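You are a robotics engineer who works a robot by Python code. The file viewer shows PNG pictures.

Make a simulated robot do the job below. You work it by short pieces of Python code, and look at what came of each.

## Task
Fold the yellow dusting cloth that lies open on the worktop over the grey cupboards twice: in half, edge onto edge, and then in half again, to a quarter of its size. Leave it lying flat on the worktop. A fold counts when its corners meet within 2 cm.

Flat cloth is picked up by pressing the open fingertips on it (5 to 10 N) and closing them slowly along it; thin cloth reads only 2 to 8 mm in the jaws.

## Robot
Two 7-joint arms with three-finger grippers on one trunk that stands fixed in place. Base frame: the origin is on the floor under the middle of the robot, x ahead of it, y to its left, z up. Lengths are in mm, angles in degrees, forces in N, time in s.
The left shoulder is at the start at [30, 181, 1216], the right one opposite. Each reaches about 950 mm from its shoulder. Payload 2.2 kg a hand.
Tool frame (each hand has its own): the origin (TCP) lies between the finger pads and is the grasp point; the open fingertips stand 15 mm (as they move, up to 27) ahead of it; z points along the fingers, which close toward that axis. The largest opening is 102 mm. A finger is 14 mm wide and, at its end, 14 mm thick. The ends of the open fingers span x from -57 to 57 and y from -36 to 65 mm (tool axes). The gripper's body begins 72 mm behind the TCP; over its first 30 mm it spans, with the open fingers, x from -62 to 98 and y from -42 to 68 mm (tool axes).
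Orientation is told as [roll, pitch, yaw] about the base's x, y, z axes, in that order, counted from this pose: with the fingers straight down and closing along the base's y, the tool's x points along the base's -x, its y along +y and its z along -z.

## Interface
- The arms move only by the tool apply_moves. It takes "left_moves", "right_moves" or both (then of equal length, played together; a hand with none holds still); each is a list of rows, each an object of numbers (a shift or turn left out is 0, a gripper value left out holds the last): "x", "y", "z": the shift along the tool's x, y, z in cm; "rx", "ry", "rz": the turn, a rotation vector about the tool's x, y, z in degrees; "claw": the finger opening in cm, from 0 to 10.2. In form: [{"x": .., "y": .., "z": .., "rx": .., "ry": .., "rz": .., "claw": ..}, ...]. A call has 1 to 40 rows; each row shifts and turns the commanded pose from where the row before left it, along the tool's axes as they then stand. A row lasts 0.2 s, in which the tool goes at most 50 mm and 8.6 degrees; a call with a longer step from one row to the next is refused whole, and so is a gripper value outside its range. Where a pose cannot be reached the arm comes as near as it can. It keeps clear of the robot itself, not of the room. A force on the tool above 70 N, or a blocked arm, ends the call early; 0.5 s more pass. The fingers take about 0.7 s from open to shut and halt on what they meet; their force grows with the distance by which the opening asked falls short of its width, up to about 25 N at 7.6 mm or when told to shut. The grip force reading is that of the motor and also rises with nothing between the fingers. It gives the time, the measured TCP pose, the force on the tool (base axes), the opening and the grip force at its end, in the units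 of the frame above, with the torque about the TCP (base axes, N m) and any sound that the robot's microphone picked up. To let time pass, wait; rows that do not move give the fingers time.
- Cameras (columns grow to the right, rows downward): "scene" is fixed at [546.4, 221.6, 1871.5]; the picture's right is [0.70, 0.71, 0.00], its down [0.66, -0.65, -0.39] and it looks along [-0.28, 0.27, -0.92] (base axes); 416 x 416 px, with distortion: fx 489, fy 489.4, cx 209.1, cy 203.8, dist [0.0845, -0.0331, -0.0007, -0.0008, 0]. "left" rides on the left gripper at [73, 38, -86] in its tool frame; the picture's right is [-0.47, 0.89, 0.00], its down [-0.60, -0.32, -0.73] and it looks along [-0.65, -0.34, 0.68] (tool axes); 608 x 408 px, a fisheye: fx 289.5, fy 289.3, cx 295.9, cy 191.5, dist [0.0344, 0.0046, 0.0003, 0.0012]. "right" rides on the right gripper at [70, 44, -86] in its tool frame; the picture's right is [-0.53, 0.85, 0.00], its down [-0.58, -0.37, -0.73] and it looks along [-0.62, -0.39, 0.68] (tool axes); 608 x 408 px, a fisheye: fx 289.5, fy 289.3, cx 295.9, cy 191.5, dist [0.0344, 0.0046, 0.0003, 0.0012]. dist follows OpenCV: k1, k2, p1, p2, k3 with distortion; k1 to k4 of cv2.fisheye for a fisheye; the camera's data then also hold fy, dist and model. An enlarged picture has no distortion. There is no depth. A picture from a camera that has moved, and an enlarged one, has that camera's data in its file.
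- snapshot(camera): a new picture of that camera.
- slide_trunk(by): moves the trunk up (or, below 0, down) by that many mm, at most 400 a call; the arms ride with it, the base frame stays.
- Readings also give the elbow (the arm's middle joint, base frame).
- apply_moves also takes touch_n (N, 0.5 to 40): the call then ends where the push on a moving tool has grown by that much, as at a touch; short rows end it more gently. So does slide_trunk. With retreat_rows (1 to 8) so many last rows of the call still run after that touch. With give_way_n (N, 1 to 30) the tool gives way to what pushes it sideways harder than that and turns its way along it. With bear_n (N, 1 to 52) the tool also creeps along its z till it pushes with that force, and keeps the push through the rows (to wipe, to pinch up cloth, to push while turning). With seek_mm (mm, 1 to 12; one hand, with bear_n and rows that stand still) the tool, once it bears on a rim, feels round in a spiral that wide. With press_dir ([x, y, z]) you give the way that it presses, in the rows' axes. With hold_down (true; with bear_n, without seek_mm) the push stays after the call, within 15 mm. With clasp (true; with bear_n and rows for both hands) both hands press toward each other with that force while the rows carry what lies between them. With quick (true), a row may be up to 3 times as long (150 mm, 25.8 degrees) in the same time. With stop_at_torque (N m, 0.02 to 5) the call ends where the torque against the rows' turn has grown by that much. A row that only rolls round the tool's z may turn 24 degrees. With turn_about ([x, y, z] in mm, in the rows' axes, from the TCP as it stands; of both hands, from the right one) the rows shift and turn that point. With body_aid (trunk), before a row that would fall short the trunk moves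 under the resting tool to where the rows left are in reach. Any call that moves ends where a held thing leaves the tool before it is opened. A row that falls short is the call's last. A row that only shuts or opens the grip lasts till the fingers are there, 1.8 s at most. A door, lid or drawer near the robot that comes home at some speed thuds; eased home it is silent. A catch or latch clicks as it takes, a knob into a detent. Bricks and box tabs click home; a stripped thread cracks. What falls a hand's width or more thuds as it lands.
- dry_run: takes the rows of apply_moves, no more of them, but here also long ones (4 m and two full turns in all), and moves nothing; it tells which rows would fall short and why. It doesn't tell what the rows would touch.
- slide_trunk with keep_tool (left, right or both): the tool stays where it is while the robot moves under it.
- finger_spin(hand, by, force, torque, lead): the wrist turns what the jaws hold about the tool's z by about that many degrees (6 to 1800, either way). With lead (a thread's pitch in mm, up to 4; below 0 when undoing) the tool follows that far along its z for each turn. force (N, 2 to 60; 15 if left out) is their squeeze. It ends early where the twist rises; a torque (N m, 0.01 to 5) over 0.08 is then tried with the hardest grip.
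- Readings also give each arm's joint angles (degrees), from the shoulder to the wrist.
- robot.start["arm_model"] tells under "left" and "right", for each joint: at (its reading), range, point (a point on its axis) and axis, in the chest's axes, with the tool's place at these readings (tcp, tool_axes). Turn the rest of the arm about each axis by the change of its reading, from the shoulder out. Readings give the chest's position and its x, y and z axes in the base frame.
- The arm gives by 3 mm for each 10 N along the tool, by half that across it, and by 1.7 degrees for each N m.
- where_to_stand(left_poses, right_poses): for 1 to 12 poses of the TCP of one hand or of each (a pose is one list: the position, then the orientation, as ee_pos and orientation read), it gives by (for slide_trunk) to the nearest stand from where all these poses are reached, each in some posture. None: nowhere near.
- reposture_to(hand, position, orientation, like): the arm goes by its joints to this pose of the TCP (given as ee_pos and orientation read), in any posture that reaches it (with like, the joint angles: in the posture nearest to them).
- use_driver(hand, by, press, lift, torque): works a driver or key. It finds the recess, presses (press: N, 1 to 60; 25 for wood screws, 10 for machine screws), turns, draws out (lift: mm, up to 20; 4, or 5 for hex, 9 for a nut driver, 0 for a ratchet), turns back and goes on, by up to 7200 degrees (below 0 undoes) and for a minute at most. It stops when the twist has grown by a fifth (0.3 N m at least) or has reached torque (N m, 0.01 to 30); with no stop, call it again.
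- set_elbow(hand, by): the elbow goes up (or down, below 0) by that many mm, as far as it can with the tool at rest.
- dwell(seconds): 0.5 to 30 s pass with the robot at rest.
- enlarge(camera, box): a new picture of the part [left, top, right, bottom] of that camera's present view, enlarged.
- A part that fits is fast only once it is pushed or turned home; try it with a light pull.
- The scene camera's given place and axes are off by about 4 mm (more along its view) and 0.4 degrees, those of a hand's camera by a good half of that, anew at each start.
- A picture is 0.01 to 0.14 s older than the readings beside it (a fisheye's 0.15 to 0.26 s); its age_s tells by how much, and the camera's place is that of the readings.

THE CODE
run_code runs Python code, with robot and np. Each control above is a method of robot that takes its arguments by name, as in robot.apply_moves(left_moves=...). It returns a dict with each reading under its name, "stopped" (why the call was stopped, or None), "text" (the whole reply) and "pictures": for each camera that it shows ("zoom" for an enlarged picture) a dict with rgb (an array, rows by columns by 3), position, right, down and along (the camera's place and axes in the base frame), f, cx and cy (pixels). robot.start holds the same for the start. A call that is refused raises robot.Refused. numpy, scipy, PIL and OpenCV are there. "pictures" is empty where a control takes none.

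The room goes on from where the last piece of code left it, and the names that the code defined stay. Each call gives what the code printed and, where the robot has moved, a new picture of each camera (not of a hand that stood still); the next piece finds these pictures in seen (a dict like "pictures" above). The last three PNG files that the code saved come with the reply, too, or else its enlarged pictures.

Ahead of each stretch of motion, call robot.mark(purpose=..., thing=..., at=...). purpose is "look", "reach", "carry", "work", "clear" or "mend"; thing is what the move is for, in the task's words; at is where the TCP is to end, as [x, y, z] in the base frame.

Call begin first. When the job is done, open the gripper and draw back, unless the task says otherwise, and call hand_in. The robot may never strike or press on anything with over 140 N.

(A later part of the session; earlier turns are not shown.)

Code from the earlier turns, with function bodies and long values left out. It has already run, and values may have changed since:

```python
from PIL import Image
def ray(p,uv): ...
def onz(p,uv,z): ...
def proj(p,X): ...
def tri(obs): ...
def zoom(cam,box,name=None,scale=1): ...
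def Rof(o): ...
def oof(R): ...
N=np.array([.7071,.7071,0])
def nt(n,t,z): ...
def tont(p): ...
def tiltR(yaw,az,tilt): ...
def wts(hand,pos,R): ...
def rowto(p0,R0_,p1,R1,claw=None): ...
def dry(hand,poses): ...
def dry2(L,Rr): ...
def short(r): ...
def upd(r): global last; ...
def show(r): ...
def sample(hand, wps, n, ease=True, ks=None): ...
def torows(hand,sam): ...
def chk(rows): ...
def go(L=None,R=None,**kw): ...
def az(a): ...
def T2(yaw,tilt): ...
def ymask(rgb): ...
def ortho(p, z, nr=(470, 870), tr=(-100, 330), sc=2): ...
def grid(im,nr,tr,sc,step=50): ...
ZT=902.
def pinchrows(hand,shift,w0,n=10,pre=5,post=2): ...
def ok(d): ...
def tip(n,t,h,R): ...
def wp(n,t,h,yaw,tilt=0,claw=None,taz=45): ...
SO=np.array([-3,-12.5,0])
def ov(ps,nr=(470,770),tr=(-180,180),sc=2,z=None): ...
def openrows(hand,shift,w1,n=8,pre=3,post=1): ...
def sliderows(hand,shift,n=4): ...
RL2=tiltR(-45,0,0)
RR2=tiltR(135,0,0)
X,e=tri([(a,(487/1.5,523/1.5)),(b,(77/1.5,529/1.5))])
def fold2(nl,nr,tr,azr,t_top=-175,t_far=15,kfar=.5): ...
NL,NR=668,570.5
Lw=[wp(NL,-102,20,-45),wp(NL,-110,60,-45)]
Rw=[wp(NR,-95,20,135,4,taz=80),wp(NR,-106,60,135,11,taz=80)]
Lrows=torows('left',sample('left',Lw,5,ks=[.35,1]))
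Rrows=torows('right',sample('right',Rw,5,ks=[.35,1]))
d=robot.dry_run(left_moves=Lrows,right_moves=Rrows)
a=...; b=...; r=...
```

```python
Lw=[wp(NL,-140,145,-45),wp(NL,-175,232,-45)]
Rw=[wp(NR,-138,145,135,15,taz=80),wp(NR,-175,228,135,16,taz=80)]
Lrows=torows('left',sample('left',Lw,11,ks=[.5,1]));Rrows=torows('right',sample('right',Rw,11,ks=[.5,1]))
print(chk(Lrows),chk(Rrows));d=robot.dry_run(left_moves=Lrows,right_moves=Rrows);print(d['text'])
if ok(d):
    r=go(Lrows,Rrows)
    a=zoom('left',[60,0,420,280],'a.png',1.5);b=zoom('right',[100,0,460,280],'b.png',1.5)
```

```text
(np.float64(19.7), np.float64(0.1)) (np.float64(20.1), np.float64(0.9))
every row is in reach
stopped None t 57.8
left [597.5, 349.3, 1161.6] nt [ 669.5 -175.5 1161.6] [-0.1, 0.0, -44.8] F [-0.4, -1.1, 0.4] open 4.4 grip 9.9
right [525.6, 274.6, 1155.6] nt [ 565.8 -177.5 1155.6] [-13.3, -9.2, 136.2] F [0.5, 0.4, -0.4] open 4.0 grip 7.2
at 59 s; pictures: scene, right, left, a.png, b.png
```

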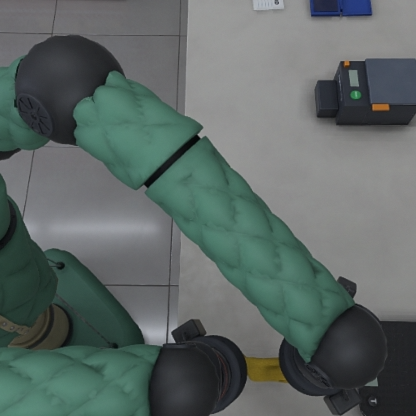

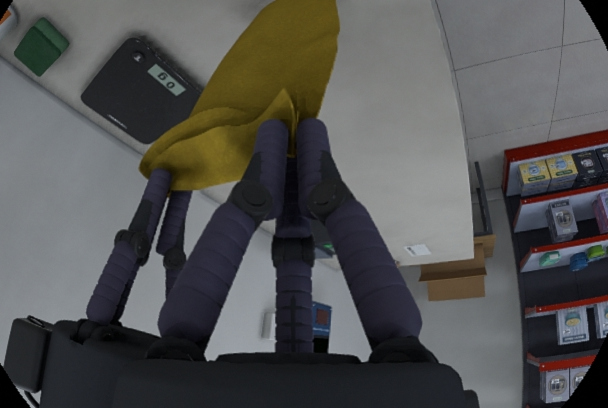

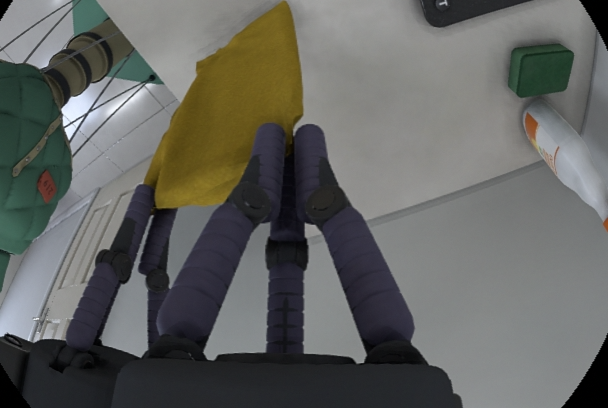

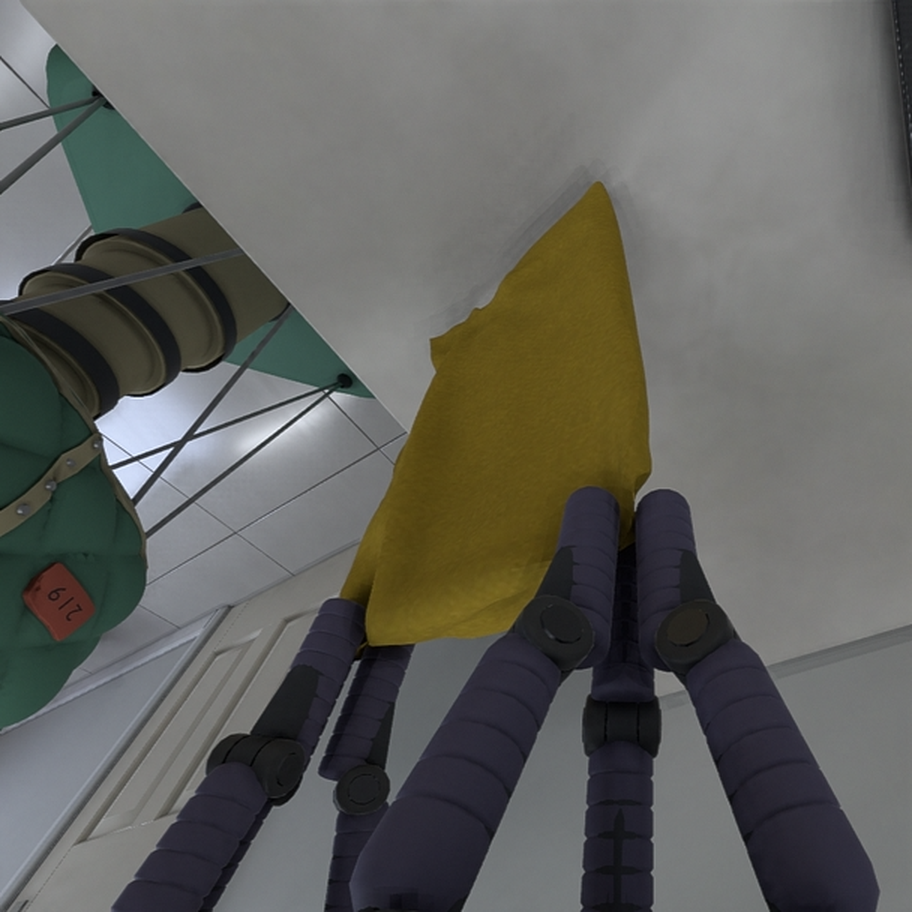

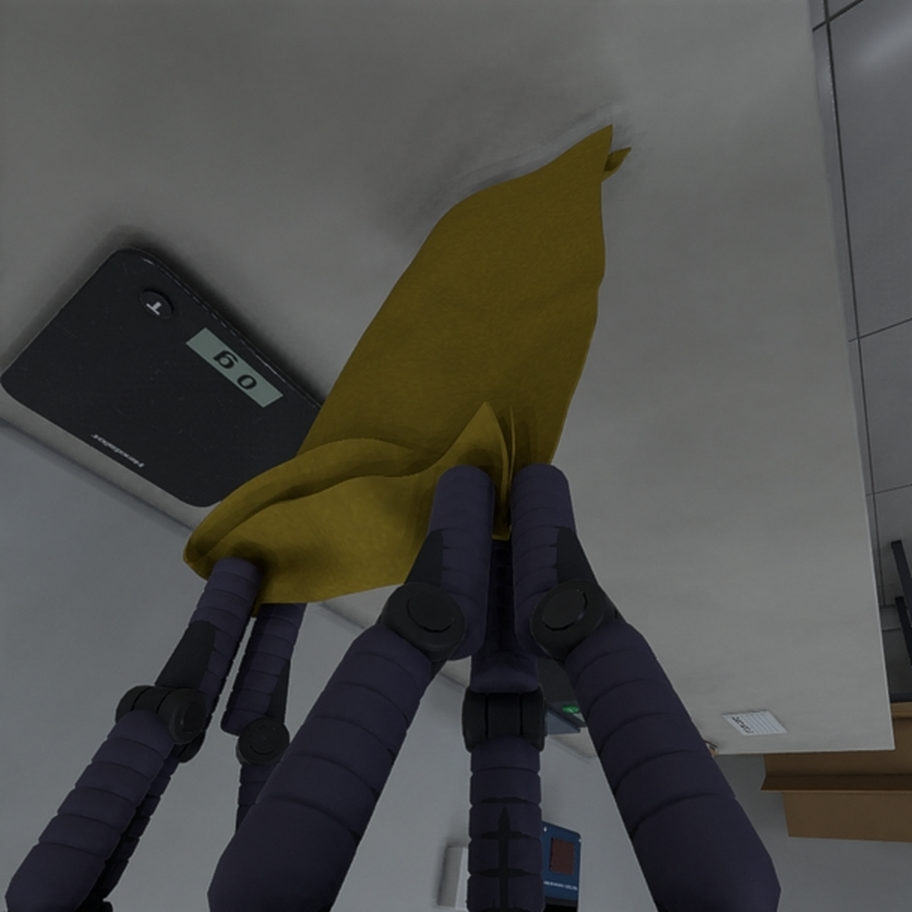

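```python
for nm,ua,ub in (('D',(430,340),(631,148)),('C?',(476,308),(612,124)),('fold',(600,181),(450,208))):
    X,e=tri([(a,np.array(ua)/1.5),(b,np.array(ub)/1.5)]);print(nm,tont(X).round(1),np.round(e,1))
a2=zoom('left',[170,0,310,100],'a.png',1.5);b2=zoom('right',[250,0,370,60],'b.png',1.5)
```

```text
D [ 547.6 -148.   927. ] [2. 2.]
C? [ 561.7 -149.4  883.1] [3.3 3.3]
fold [ 664.5 -142.2  846.9] [5.6 5.6]
at 61 s; pictures: a.png, b.png
```

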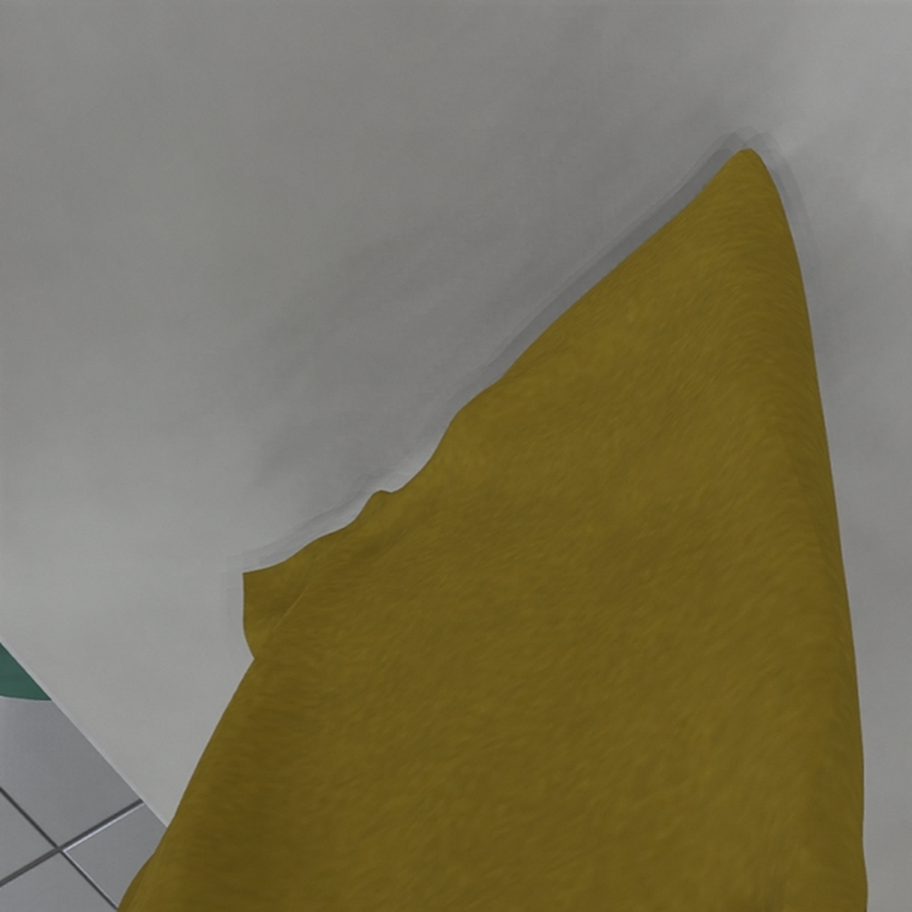

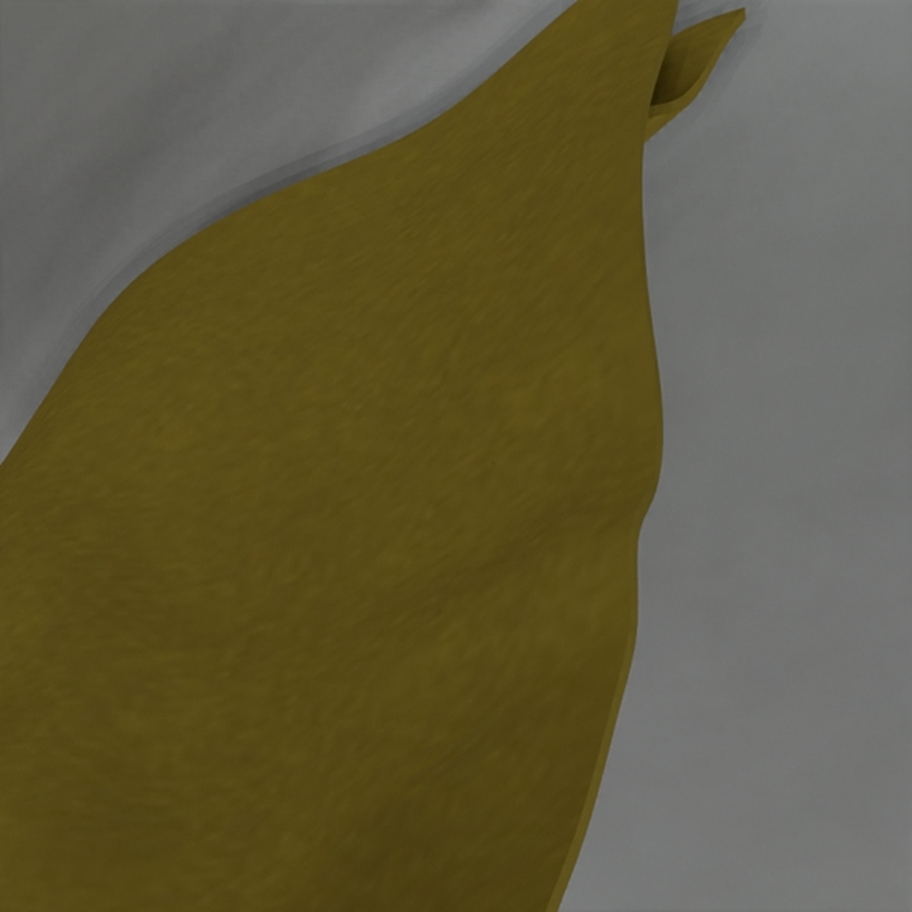

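```python
print(tont(a['position']),tont(b['position']))
for nm,ua,ub in (('C',(430,340),(612,124)),('D',(476,308),(631,148))):
    X,e=tri([(a,np.array(ua)/1.5),(b,np.array(ub)/1.5)]);print(nm,tont(X).round(1),np.round(e,1))
for zz in (902,915,930):
    print(zz,'L',tont(onz(a,np.array([(430,340),(476,308),(600,181)])/1.5,zz))[:,:2].round(0).tolist(),'R',tont(onz(b,np.array([(612,124),(631,148),(530,175),(450,208)])/1.5,zz))[:,:2].round(0).tolist())
a3=zoom('left',[60,0,420,280]);b3=zoom('right',[100,0,460,280])
Image.fromarray(ov([a3,b3],nr=(520,720),tr=(-240,-80),sc=4,z=915)).save('o.png')
```

```text
[ 705.04941 -102.31737 1247.1    ] [ 504.58656 -258.51576 1216.4    ]
C [ 549.  -153.2  922.3] [7.8 7.8]
D [ 560.3 -144.   892.1] [9.5 9.5]
902 L [[534.0, -150.0], [571.0, -149.0], [667.0, -133.0]] R [[557.0, -153.0], [553.0, -140.0], [599.0, -155.0], [643.0, -163.0]]
915 L [[540.0, -148.0], [576.0, -147.0], [669.0, -132.0]] R [[554.0, -157.0], [551.0, -145.0], [595.0, -159.0], [638.0, -167.0]]
930 L [[548.0, -146.0], [582.0, -145.0], [670.0, -130.0]] R [[552.0, -163.0], [548.0, -151.0], [591.0, -164.0], [631.0, -172.0]]
at 61 s; pictures: o.png
```

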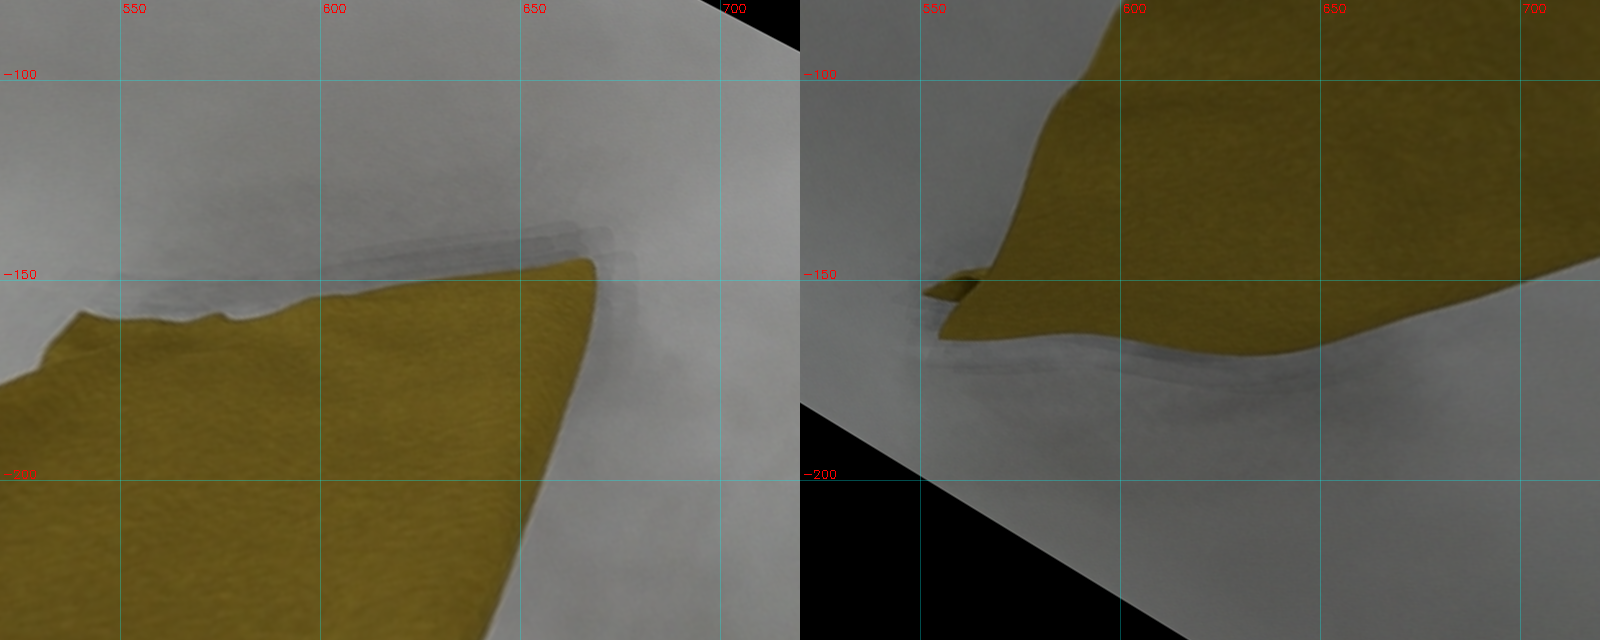

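```python
a=zoom('left',[60,0,420,280],'a.png',1.5);b=zoom('right',[100,0,460,280],'b.png',1.5)
Image.fromarray(ov([a,b],nr=(520,720),tr=(-240,-80),sc=4,z=922)).save('o.png')
```

```text
at 61 s; pictures: a.png, b.png, o.png
```

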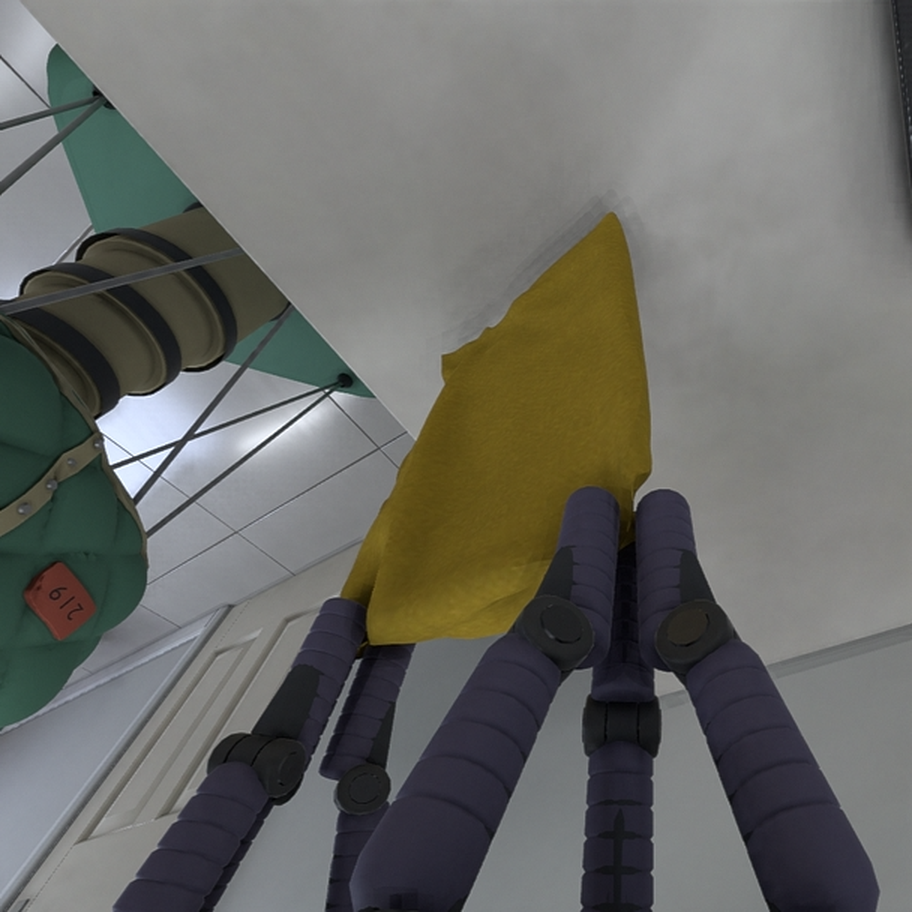

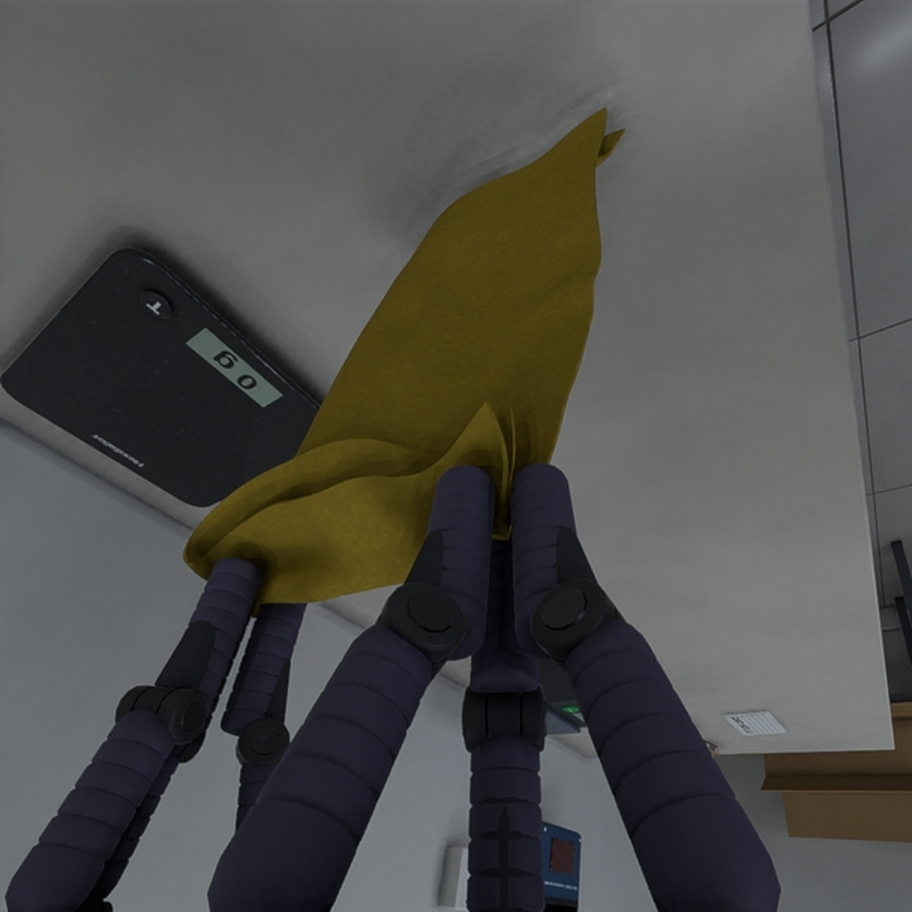

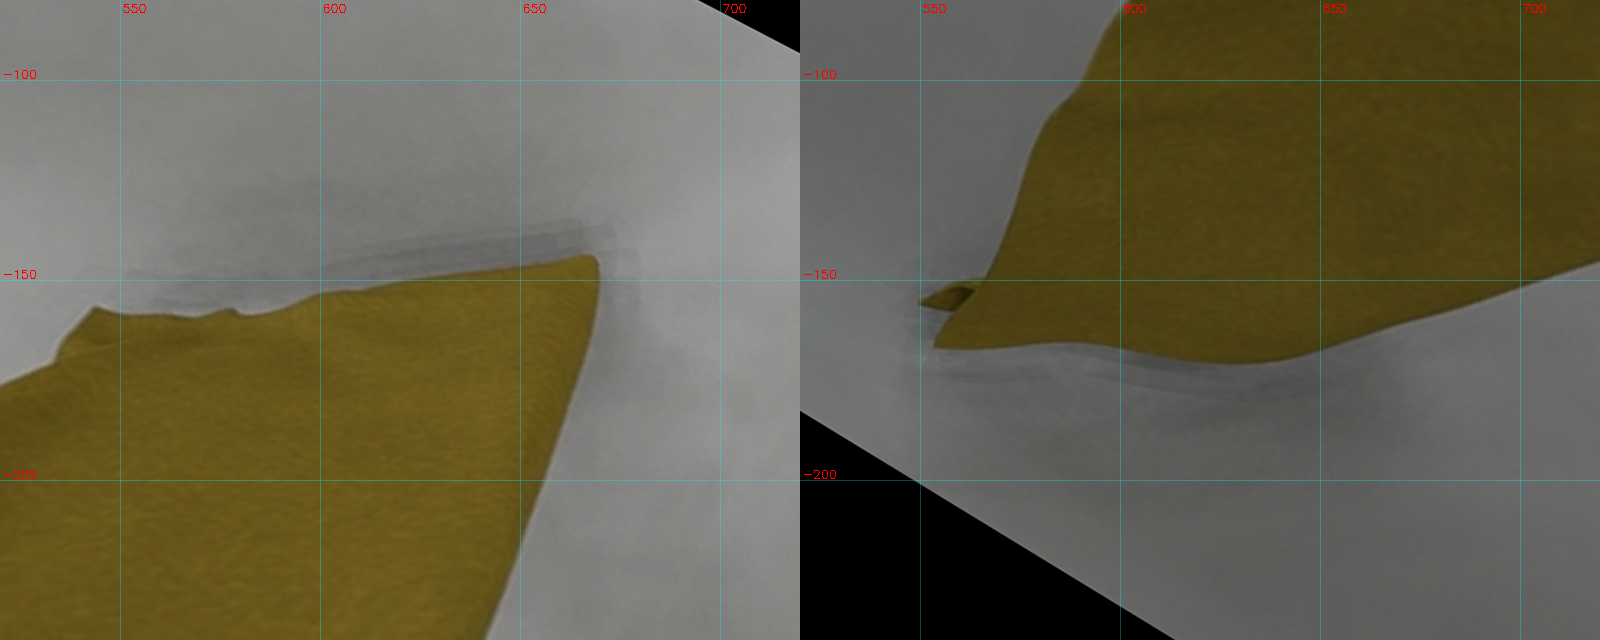

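```python
Lw=[wp(NL,-150,211,-45),wp(NL,-100,182,-45),wp(NL,-40,138,-45),wp(NL,25,80,-45)]
Rw=[wp(NR,-148,206,135,16,taz=80),wp(NR,-98,177,135,16,taz=80),wp(NR,-38,133,135,15,taz=80),wp(NR,27,76,135,14,taz=80)]
ks=[.14,.37,.66,1]
Lrows=torows('left',sample('left',Lw,16,ks=ks));Rrows=torows('right',sample('right',Rw,16,ks=ks))
print(chk(Lrows),chk(Rrows));d=robot.dry_run(left_moves=Lrows,right_moves=Rrows);print(d['text'])
if ok(d):
    robot.mark(purpose='work',thing='yellow dusting cloth: second fold, lay the lower half down',at=Lw[-1][0].round(0).tolist())
    r=go(Lrows,Rrows)
    a=zoom('left',[60,0,460,300],'a.png',1.5);b=zoom('right',[100,0,500,300],'b.png',1.5);c=zoom('scene',[190,200,350,360],'c.png',2)
```

```text
(np.float64(17.5), np.float64(0.1)) (np.float64(17.5), np.float64(0.2))
every row is in reach
stopped None t 64.4
left [453.5, 488.6, 1005.2] nt [ 666.2   24.8 1005.2] [0.0, 0.0, -44.9] F [-0.7, -0.1, 0.1] open 4.4 grip 10.2
right [383.4, 416.1, 1003.0] nt [ 565.3   23.1 1003. ] [-11.5, -7.9, 135.8] F [-0.2, -0.7, -0.2] open 4.0 grip 7.8
at 65 s; pictures: scene, right, left, a.png, b.png, c.png
```

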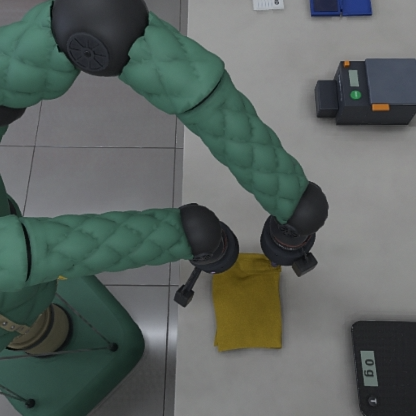

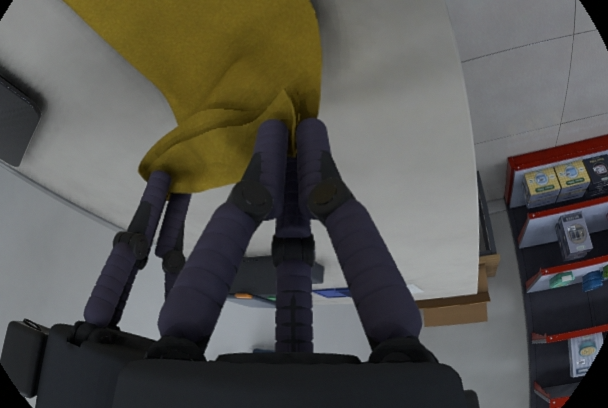

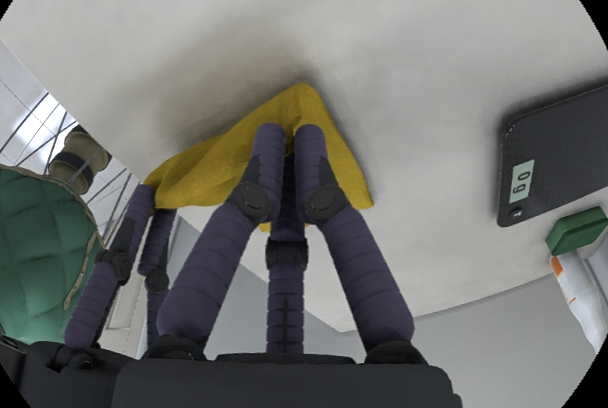

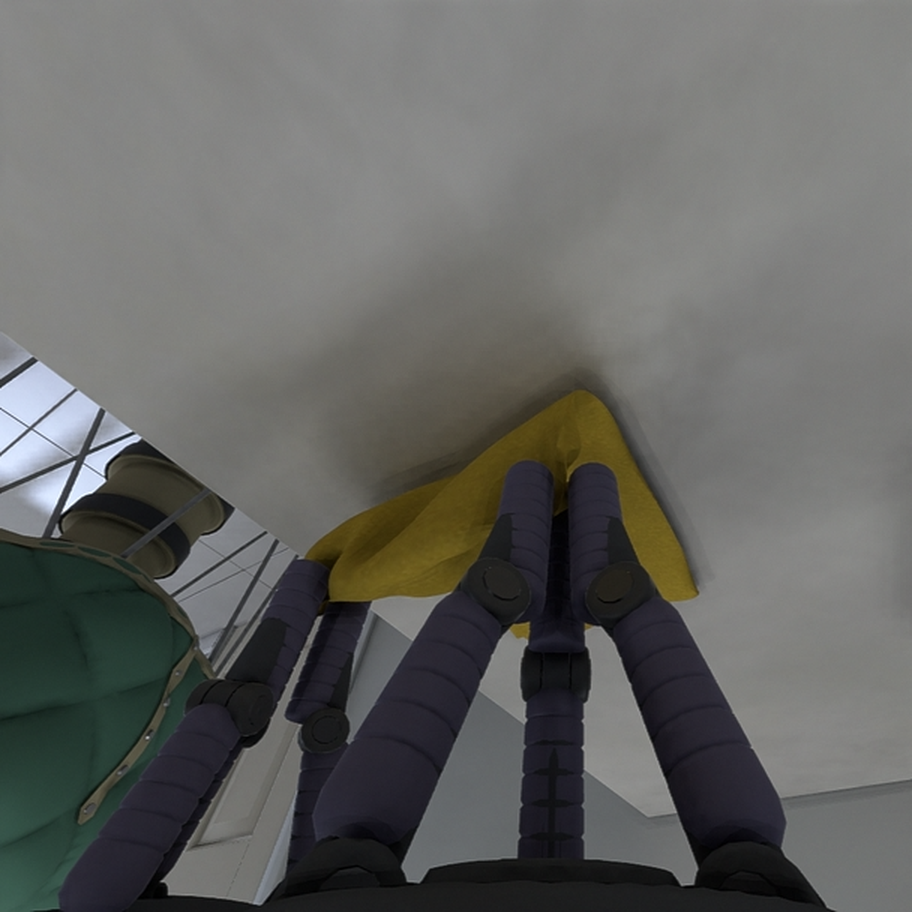

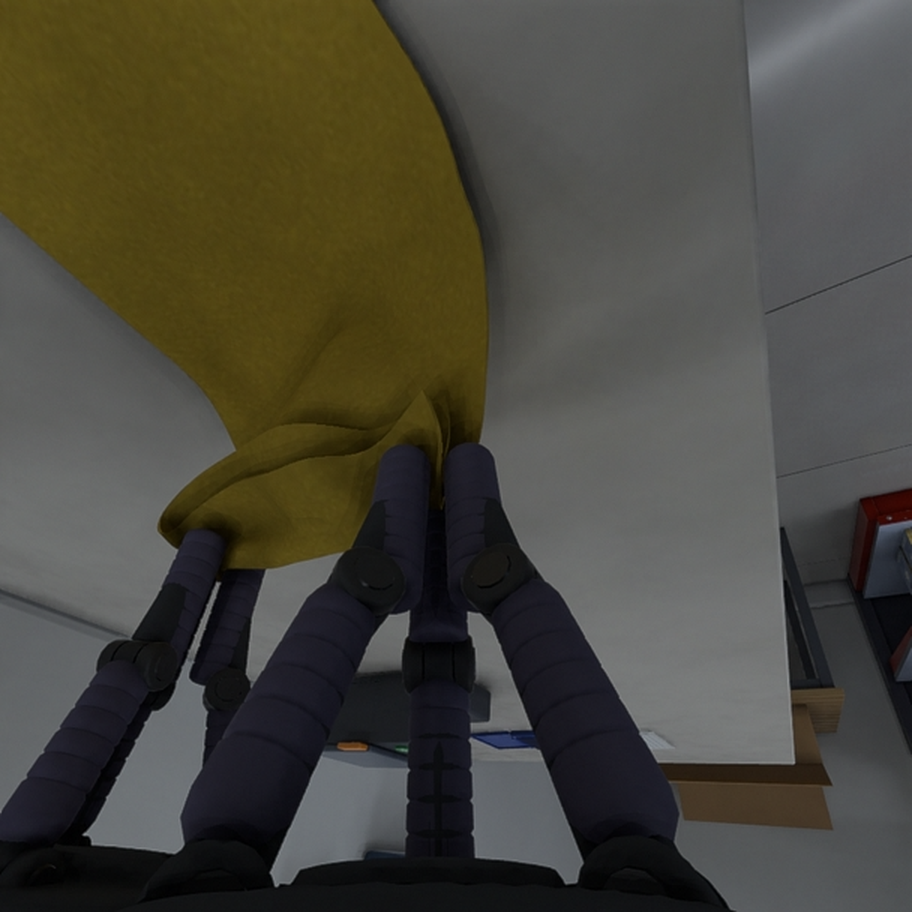

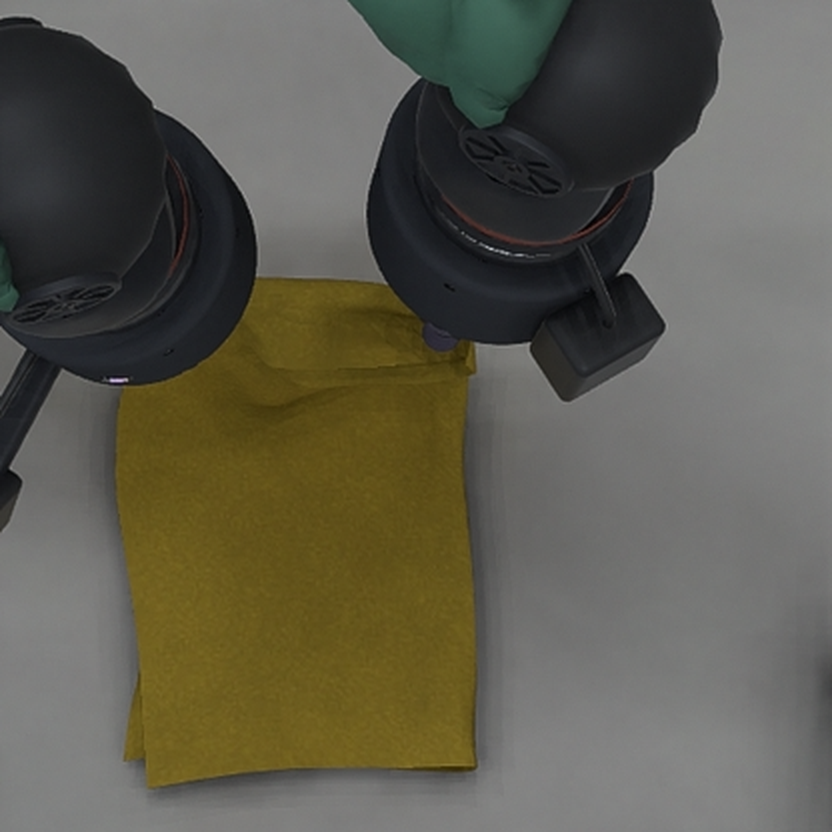

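```python
print('C,D,fold',(tont(onz(c,np.array([(147,787),(123,761),(477,770)])/2,ZT+2))+SO).round(1))
print('left cam fold corner',tont(onz(a,np.array([(698,596)])/1.5,ZT+6)).round(1))
c2=zoom('scene',[200,290,296,386],'c.png',2)
Image.fromarray(ov([c],nr=(520,720),tr=(-160,60),sc=4,z=ZT+2)).save('o.png')
```

```text
C,D,fold [[ 556.6 -138.3  904. ]
 [ 547.8 -129.2  904. ]
 [ 677.2 -131.4  904. ]]
left cam fold corner [[ 671.7 -134.   908. ]]
at 65 s; pictures: c.png, o.png
```

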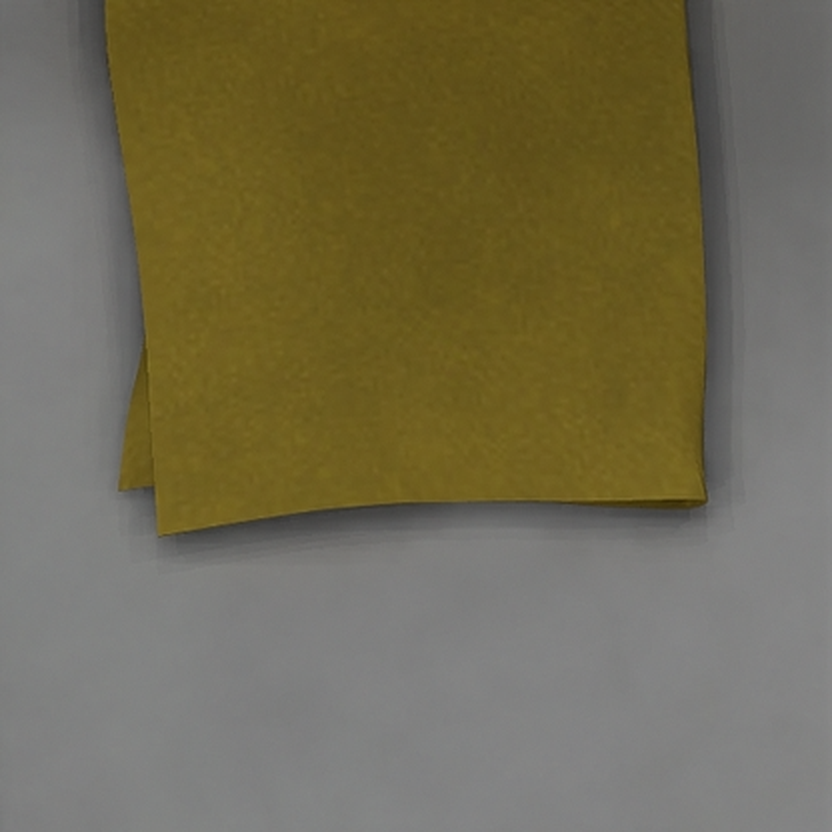

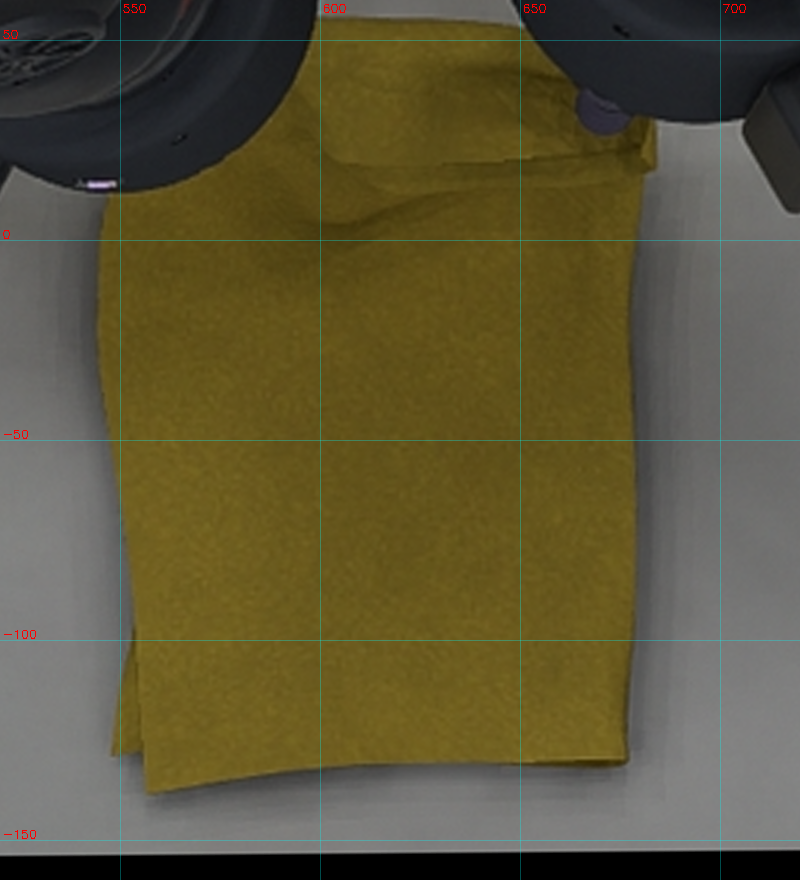

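```python
Lw=[wp(667.5,-15,73,-45),wp(667,-55,54,-45),wp(666.5,-80,34,-45),wp(666,-90,20,-45)]
Rw=[wp(570,-15,71,135,11,taz=80),wp(569,-55,53,135,7,taz=80),wp(568.5,-81,33,135,3,taz=80),wp(568,-91,20,135,0)]
ks=[.3,.63,.87,1]
Lrows=torows('left',sample('left',Lw,11,ks=ks));Rrows=torows('right',sample('right',Rw,11,ks=ks))
print(chk(Lrows),chk(Rrows));d=robot.dry_run(left_moves=Lrows,right_moves=Rrows);print(d['text'])
if ok(d):
    robot.mark(purpose='work',thing='yellow dusting cloth: second fold, bring the held edge onto the lower edge',at=nt(666,-90,935).round(0).tolist())
    r=go(Lrows,Rrows)
    a=zoom('left',[60,0,460,300],'a.png',1.5);b=zoom('right',[100,0,460,280],'b.png',1.5);c=zoom('scene',[190,240,320,370],'c.png',2)
```

```text
(np.float64(14.1), np.float64(0.0)) (np.float64(14.3), np.float64(1.9))
every row is in reach
stopped None t 68.2
left [534.3, 407.4, 946.7] nt [665.9 -89.7 946.7] [-0.1, -0.3, -45.2] F [0.7, 0.7, -0.2] open 4.4 grip 10.4
right [466.1, 338.1, 945.3] nt [568.6 -90.5 945.3] [-0.2, 0.2, 135.2] F [0.3, -0.1, -0.3] open 4.0 grip 7.7
at 69 s; pictures: scene, right, left, a.png, b.png, c.png
```

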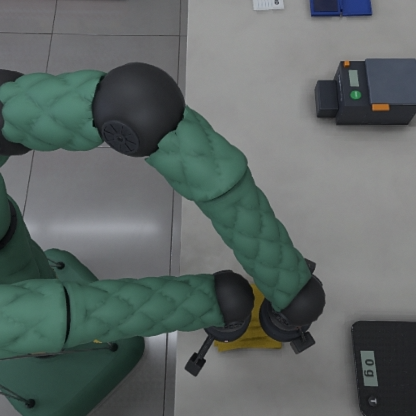

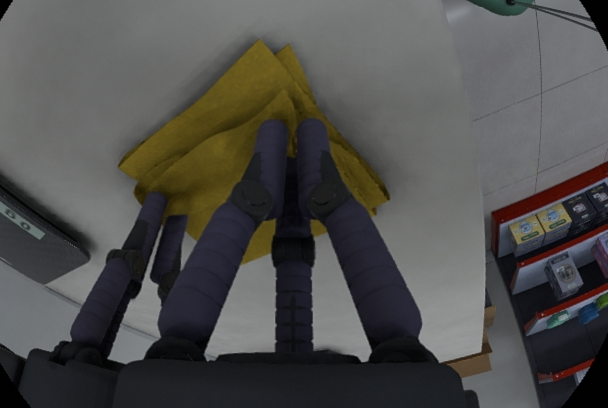

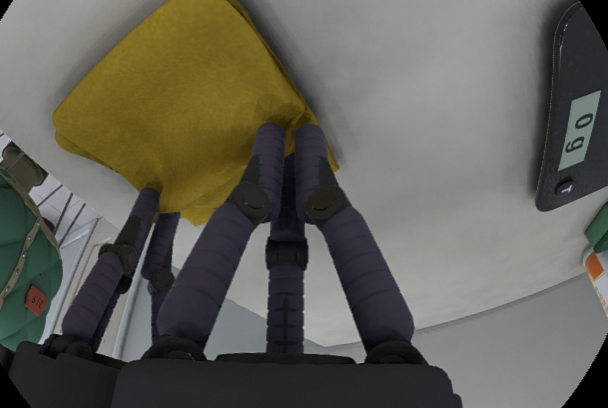

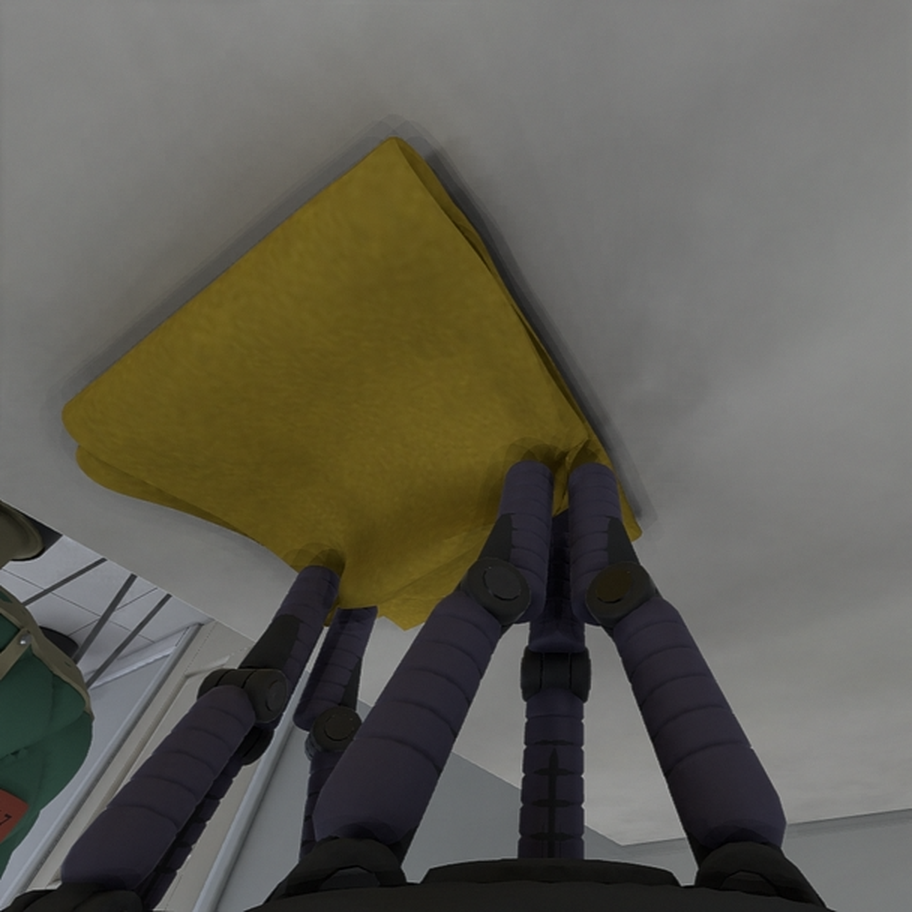

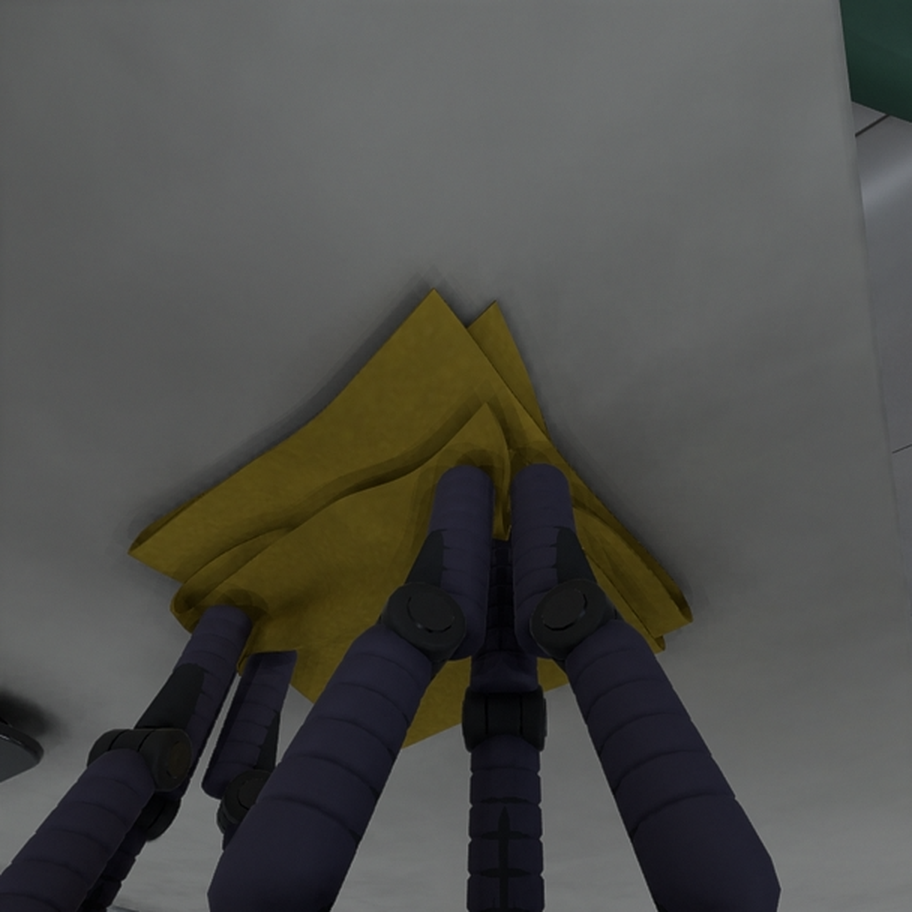

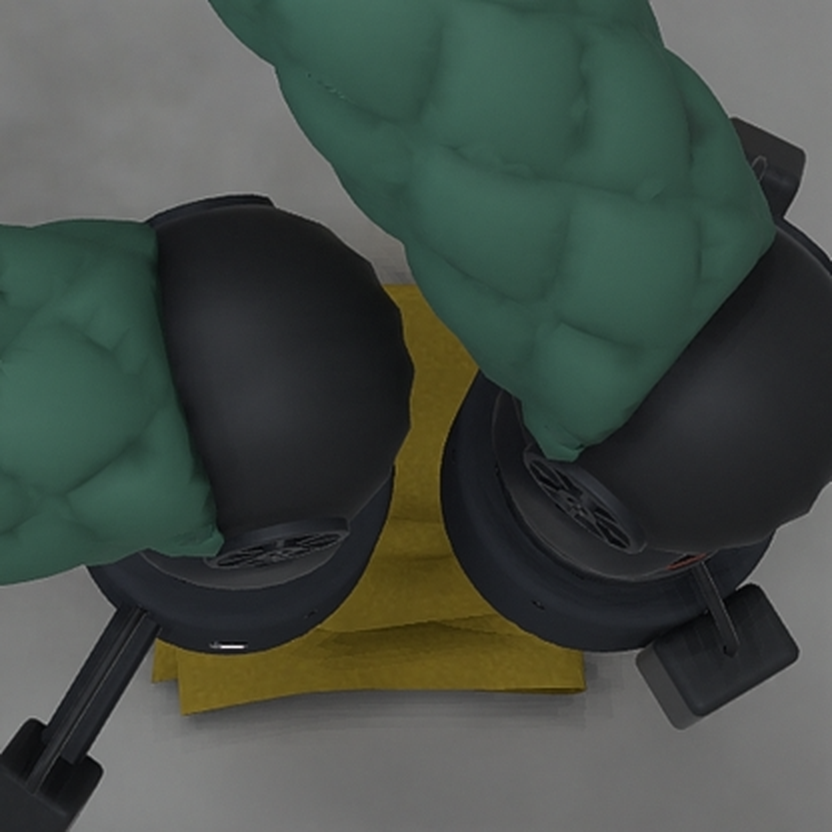

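```python
print('C,D,fold',tont(onz(b,np.array([(433,289),(497,302),(127,552)])/1.5,ZT+2)).round(1))
print('held A at z 915..925',[tont(onz(b,np.array([(486,403)])/1.5,zz)).round(1) for zz in (912,920)])
print('fold far/near (left cam)',tont(onz(a,np.array([(395,137),(63,410)])/1.5,ZT+8)).round(1))
b2=zoom('right',[110,70,310,230],'b.png',1.5);c2=zoom('scene',[210,305,290,385],'c.png',2)
```

```text
C,D,fold [[ 558.1 -136.7  904. ]
 [ 548.1 -127.5  904. ]
 [ 684.2 -128.4  904. ]]
held A at z 915..925 [array([[ 560.1, -113.1,  912. ]]), array([[ 557.7, -116.3,  920. ]])]
fold far/near (left cam) [[669.6  -8.6 910. ]
 [547.4  -7.  910. ]]
at 69 s; pictures: b.png, c.png
```

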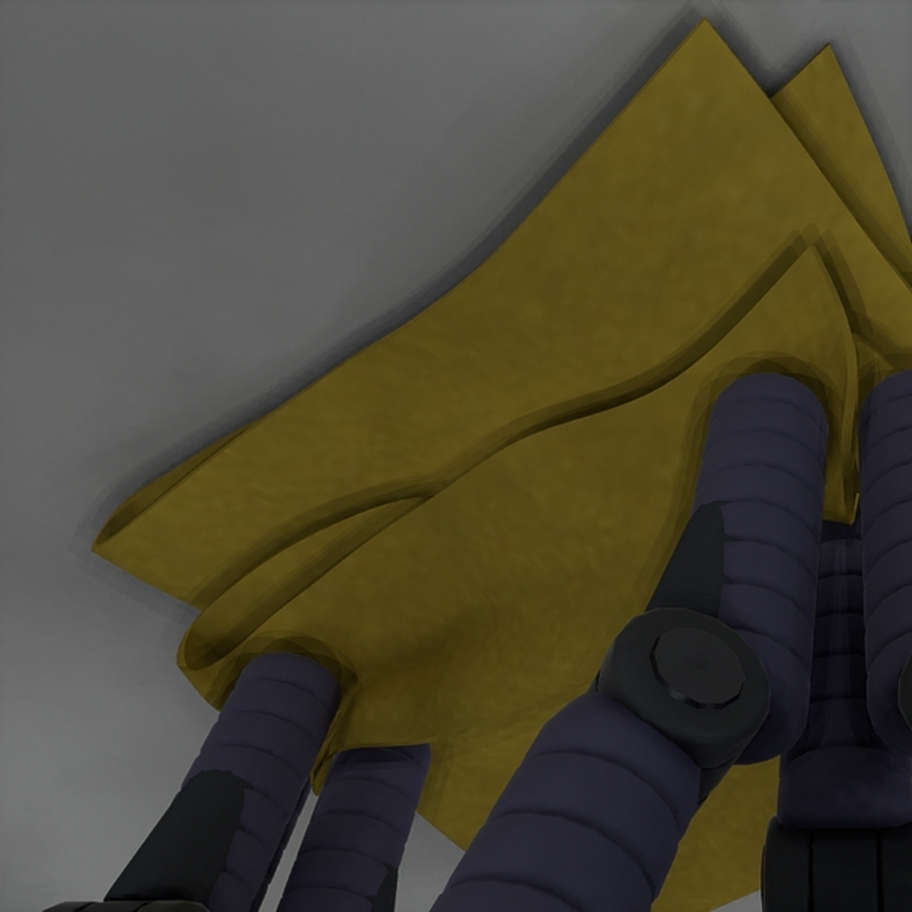

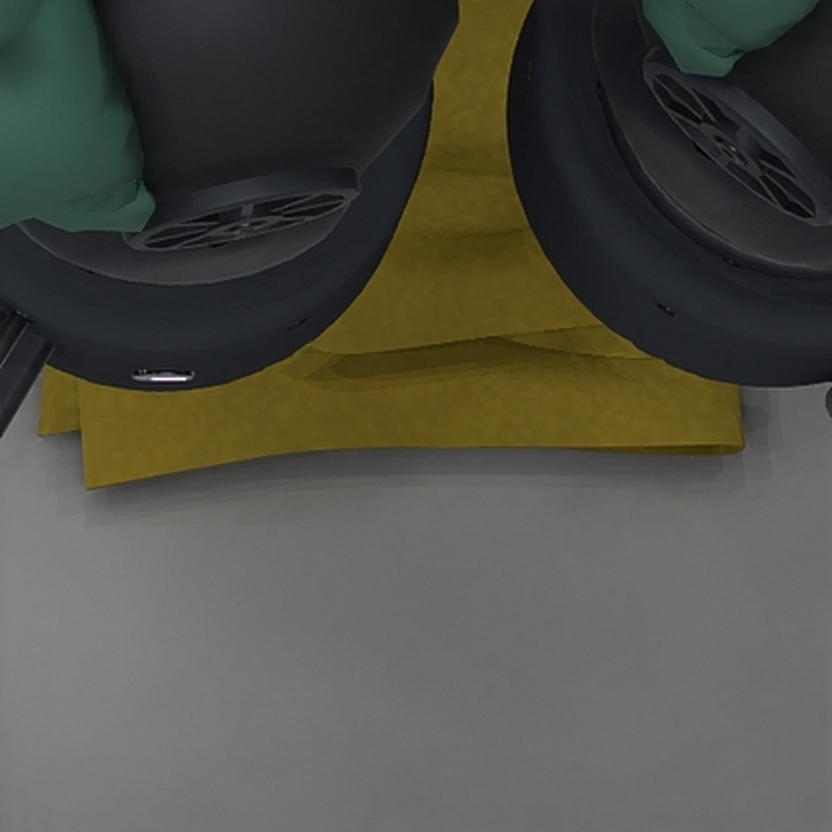

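```python
Lw=[wp(666,-94,36,-45)];Rw=[wp(568,-95,36,135)]
Lrows=torows('left',sample('left',Lw,3));Rrows=torows('right',sample('right',Rw,3))
d=robot.dry_run(left_moves=Lrows,right_moves=Rrows);print(d['text'])
if ok(d):
    robot.mark(purpose='mend',thing='yellow dusting cloth: free the turned-under hem',at=Lw[-1][0].round(0).tolist())
    r=go(Lrows,Rrows)
    b2=zoom('right',[130,30,350,230],'b.png',1.5);c2=zoom('scene',[210,305,290,385],'c.png',2);a=zoom('left',[60,60,400,280],'a.png',1.5)
```

```text
every row is in reach
stopped None t 70.0
left [537.3, 404.8, 963.8] nt [666.2 -93.7 963.8] [-0.1, 0.2, -44.7] F [-0.4, -1.2, 0.1] open 4.4 grip 10.7
right [468.9, 333.7, 964.5] nt [567.5 -95.6 964.5] [0.2, 0.2, 134.7] F [0.4, -0.5, 0.4] open 4.0 grip 7.2
at 70 s; pictures: scene, right, left, b.png, c.png, a.png
```

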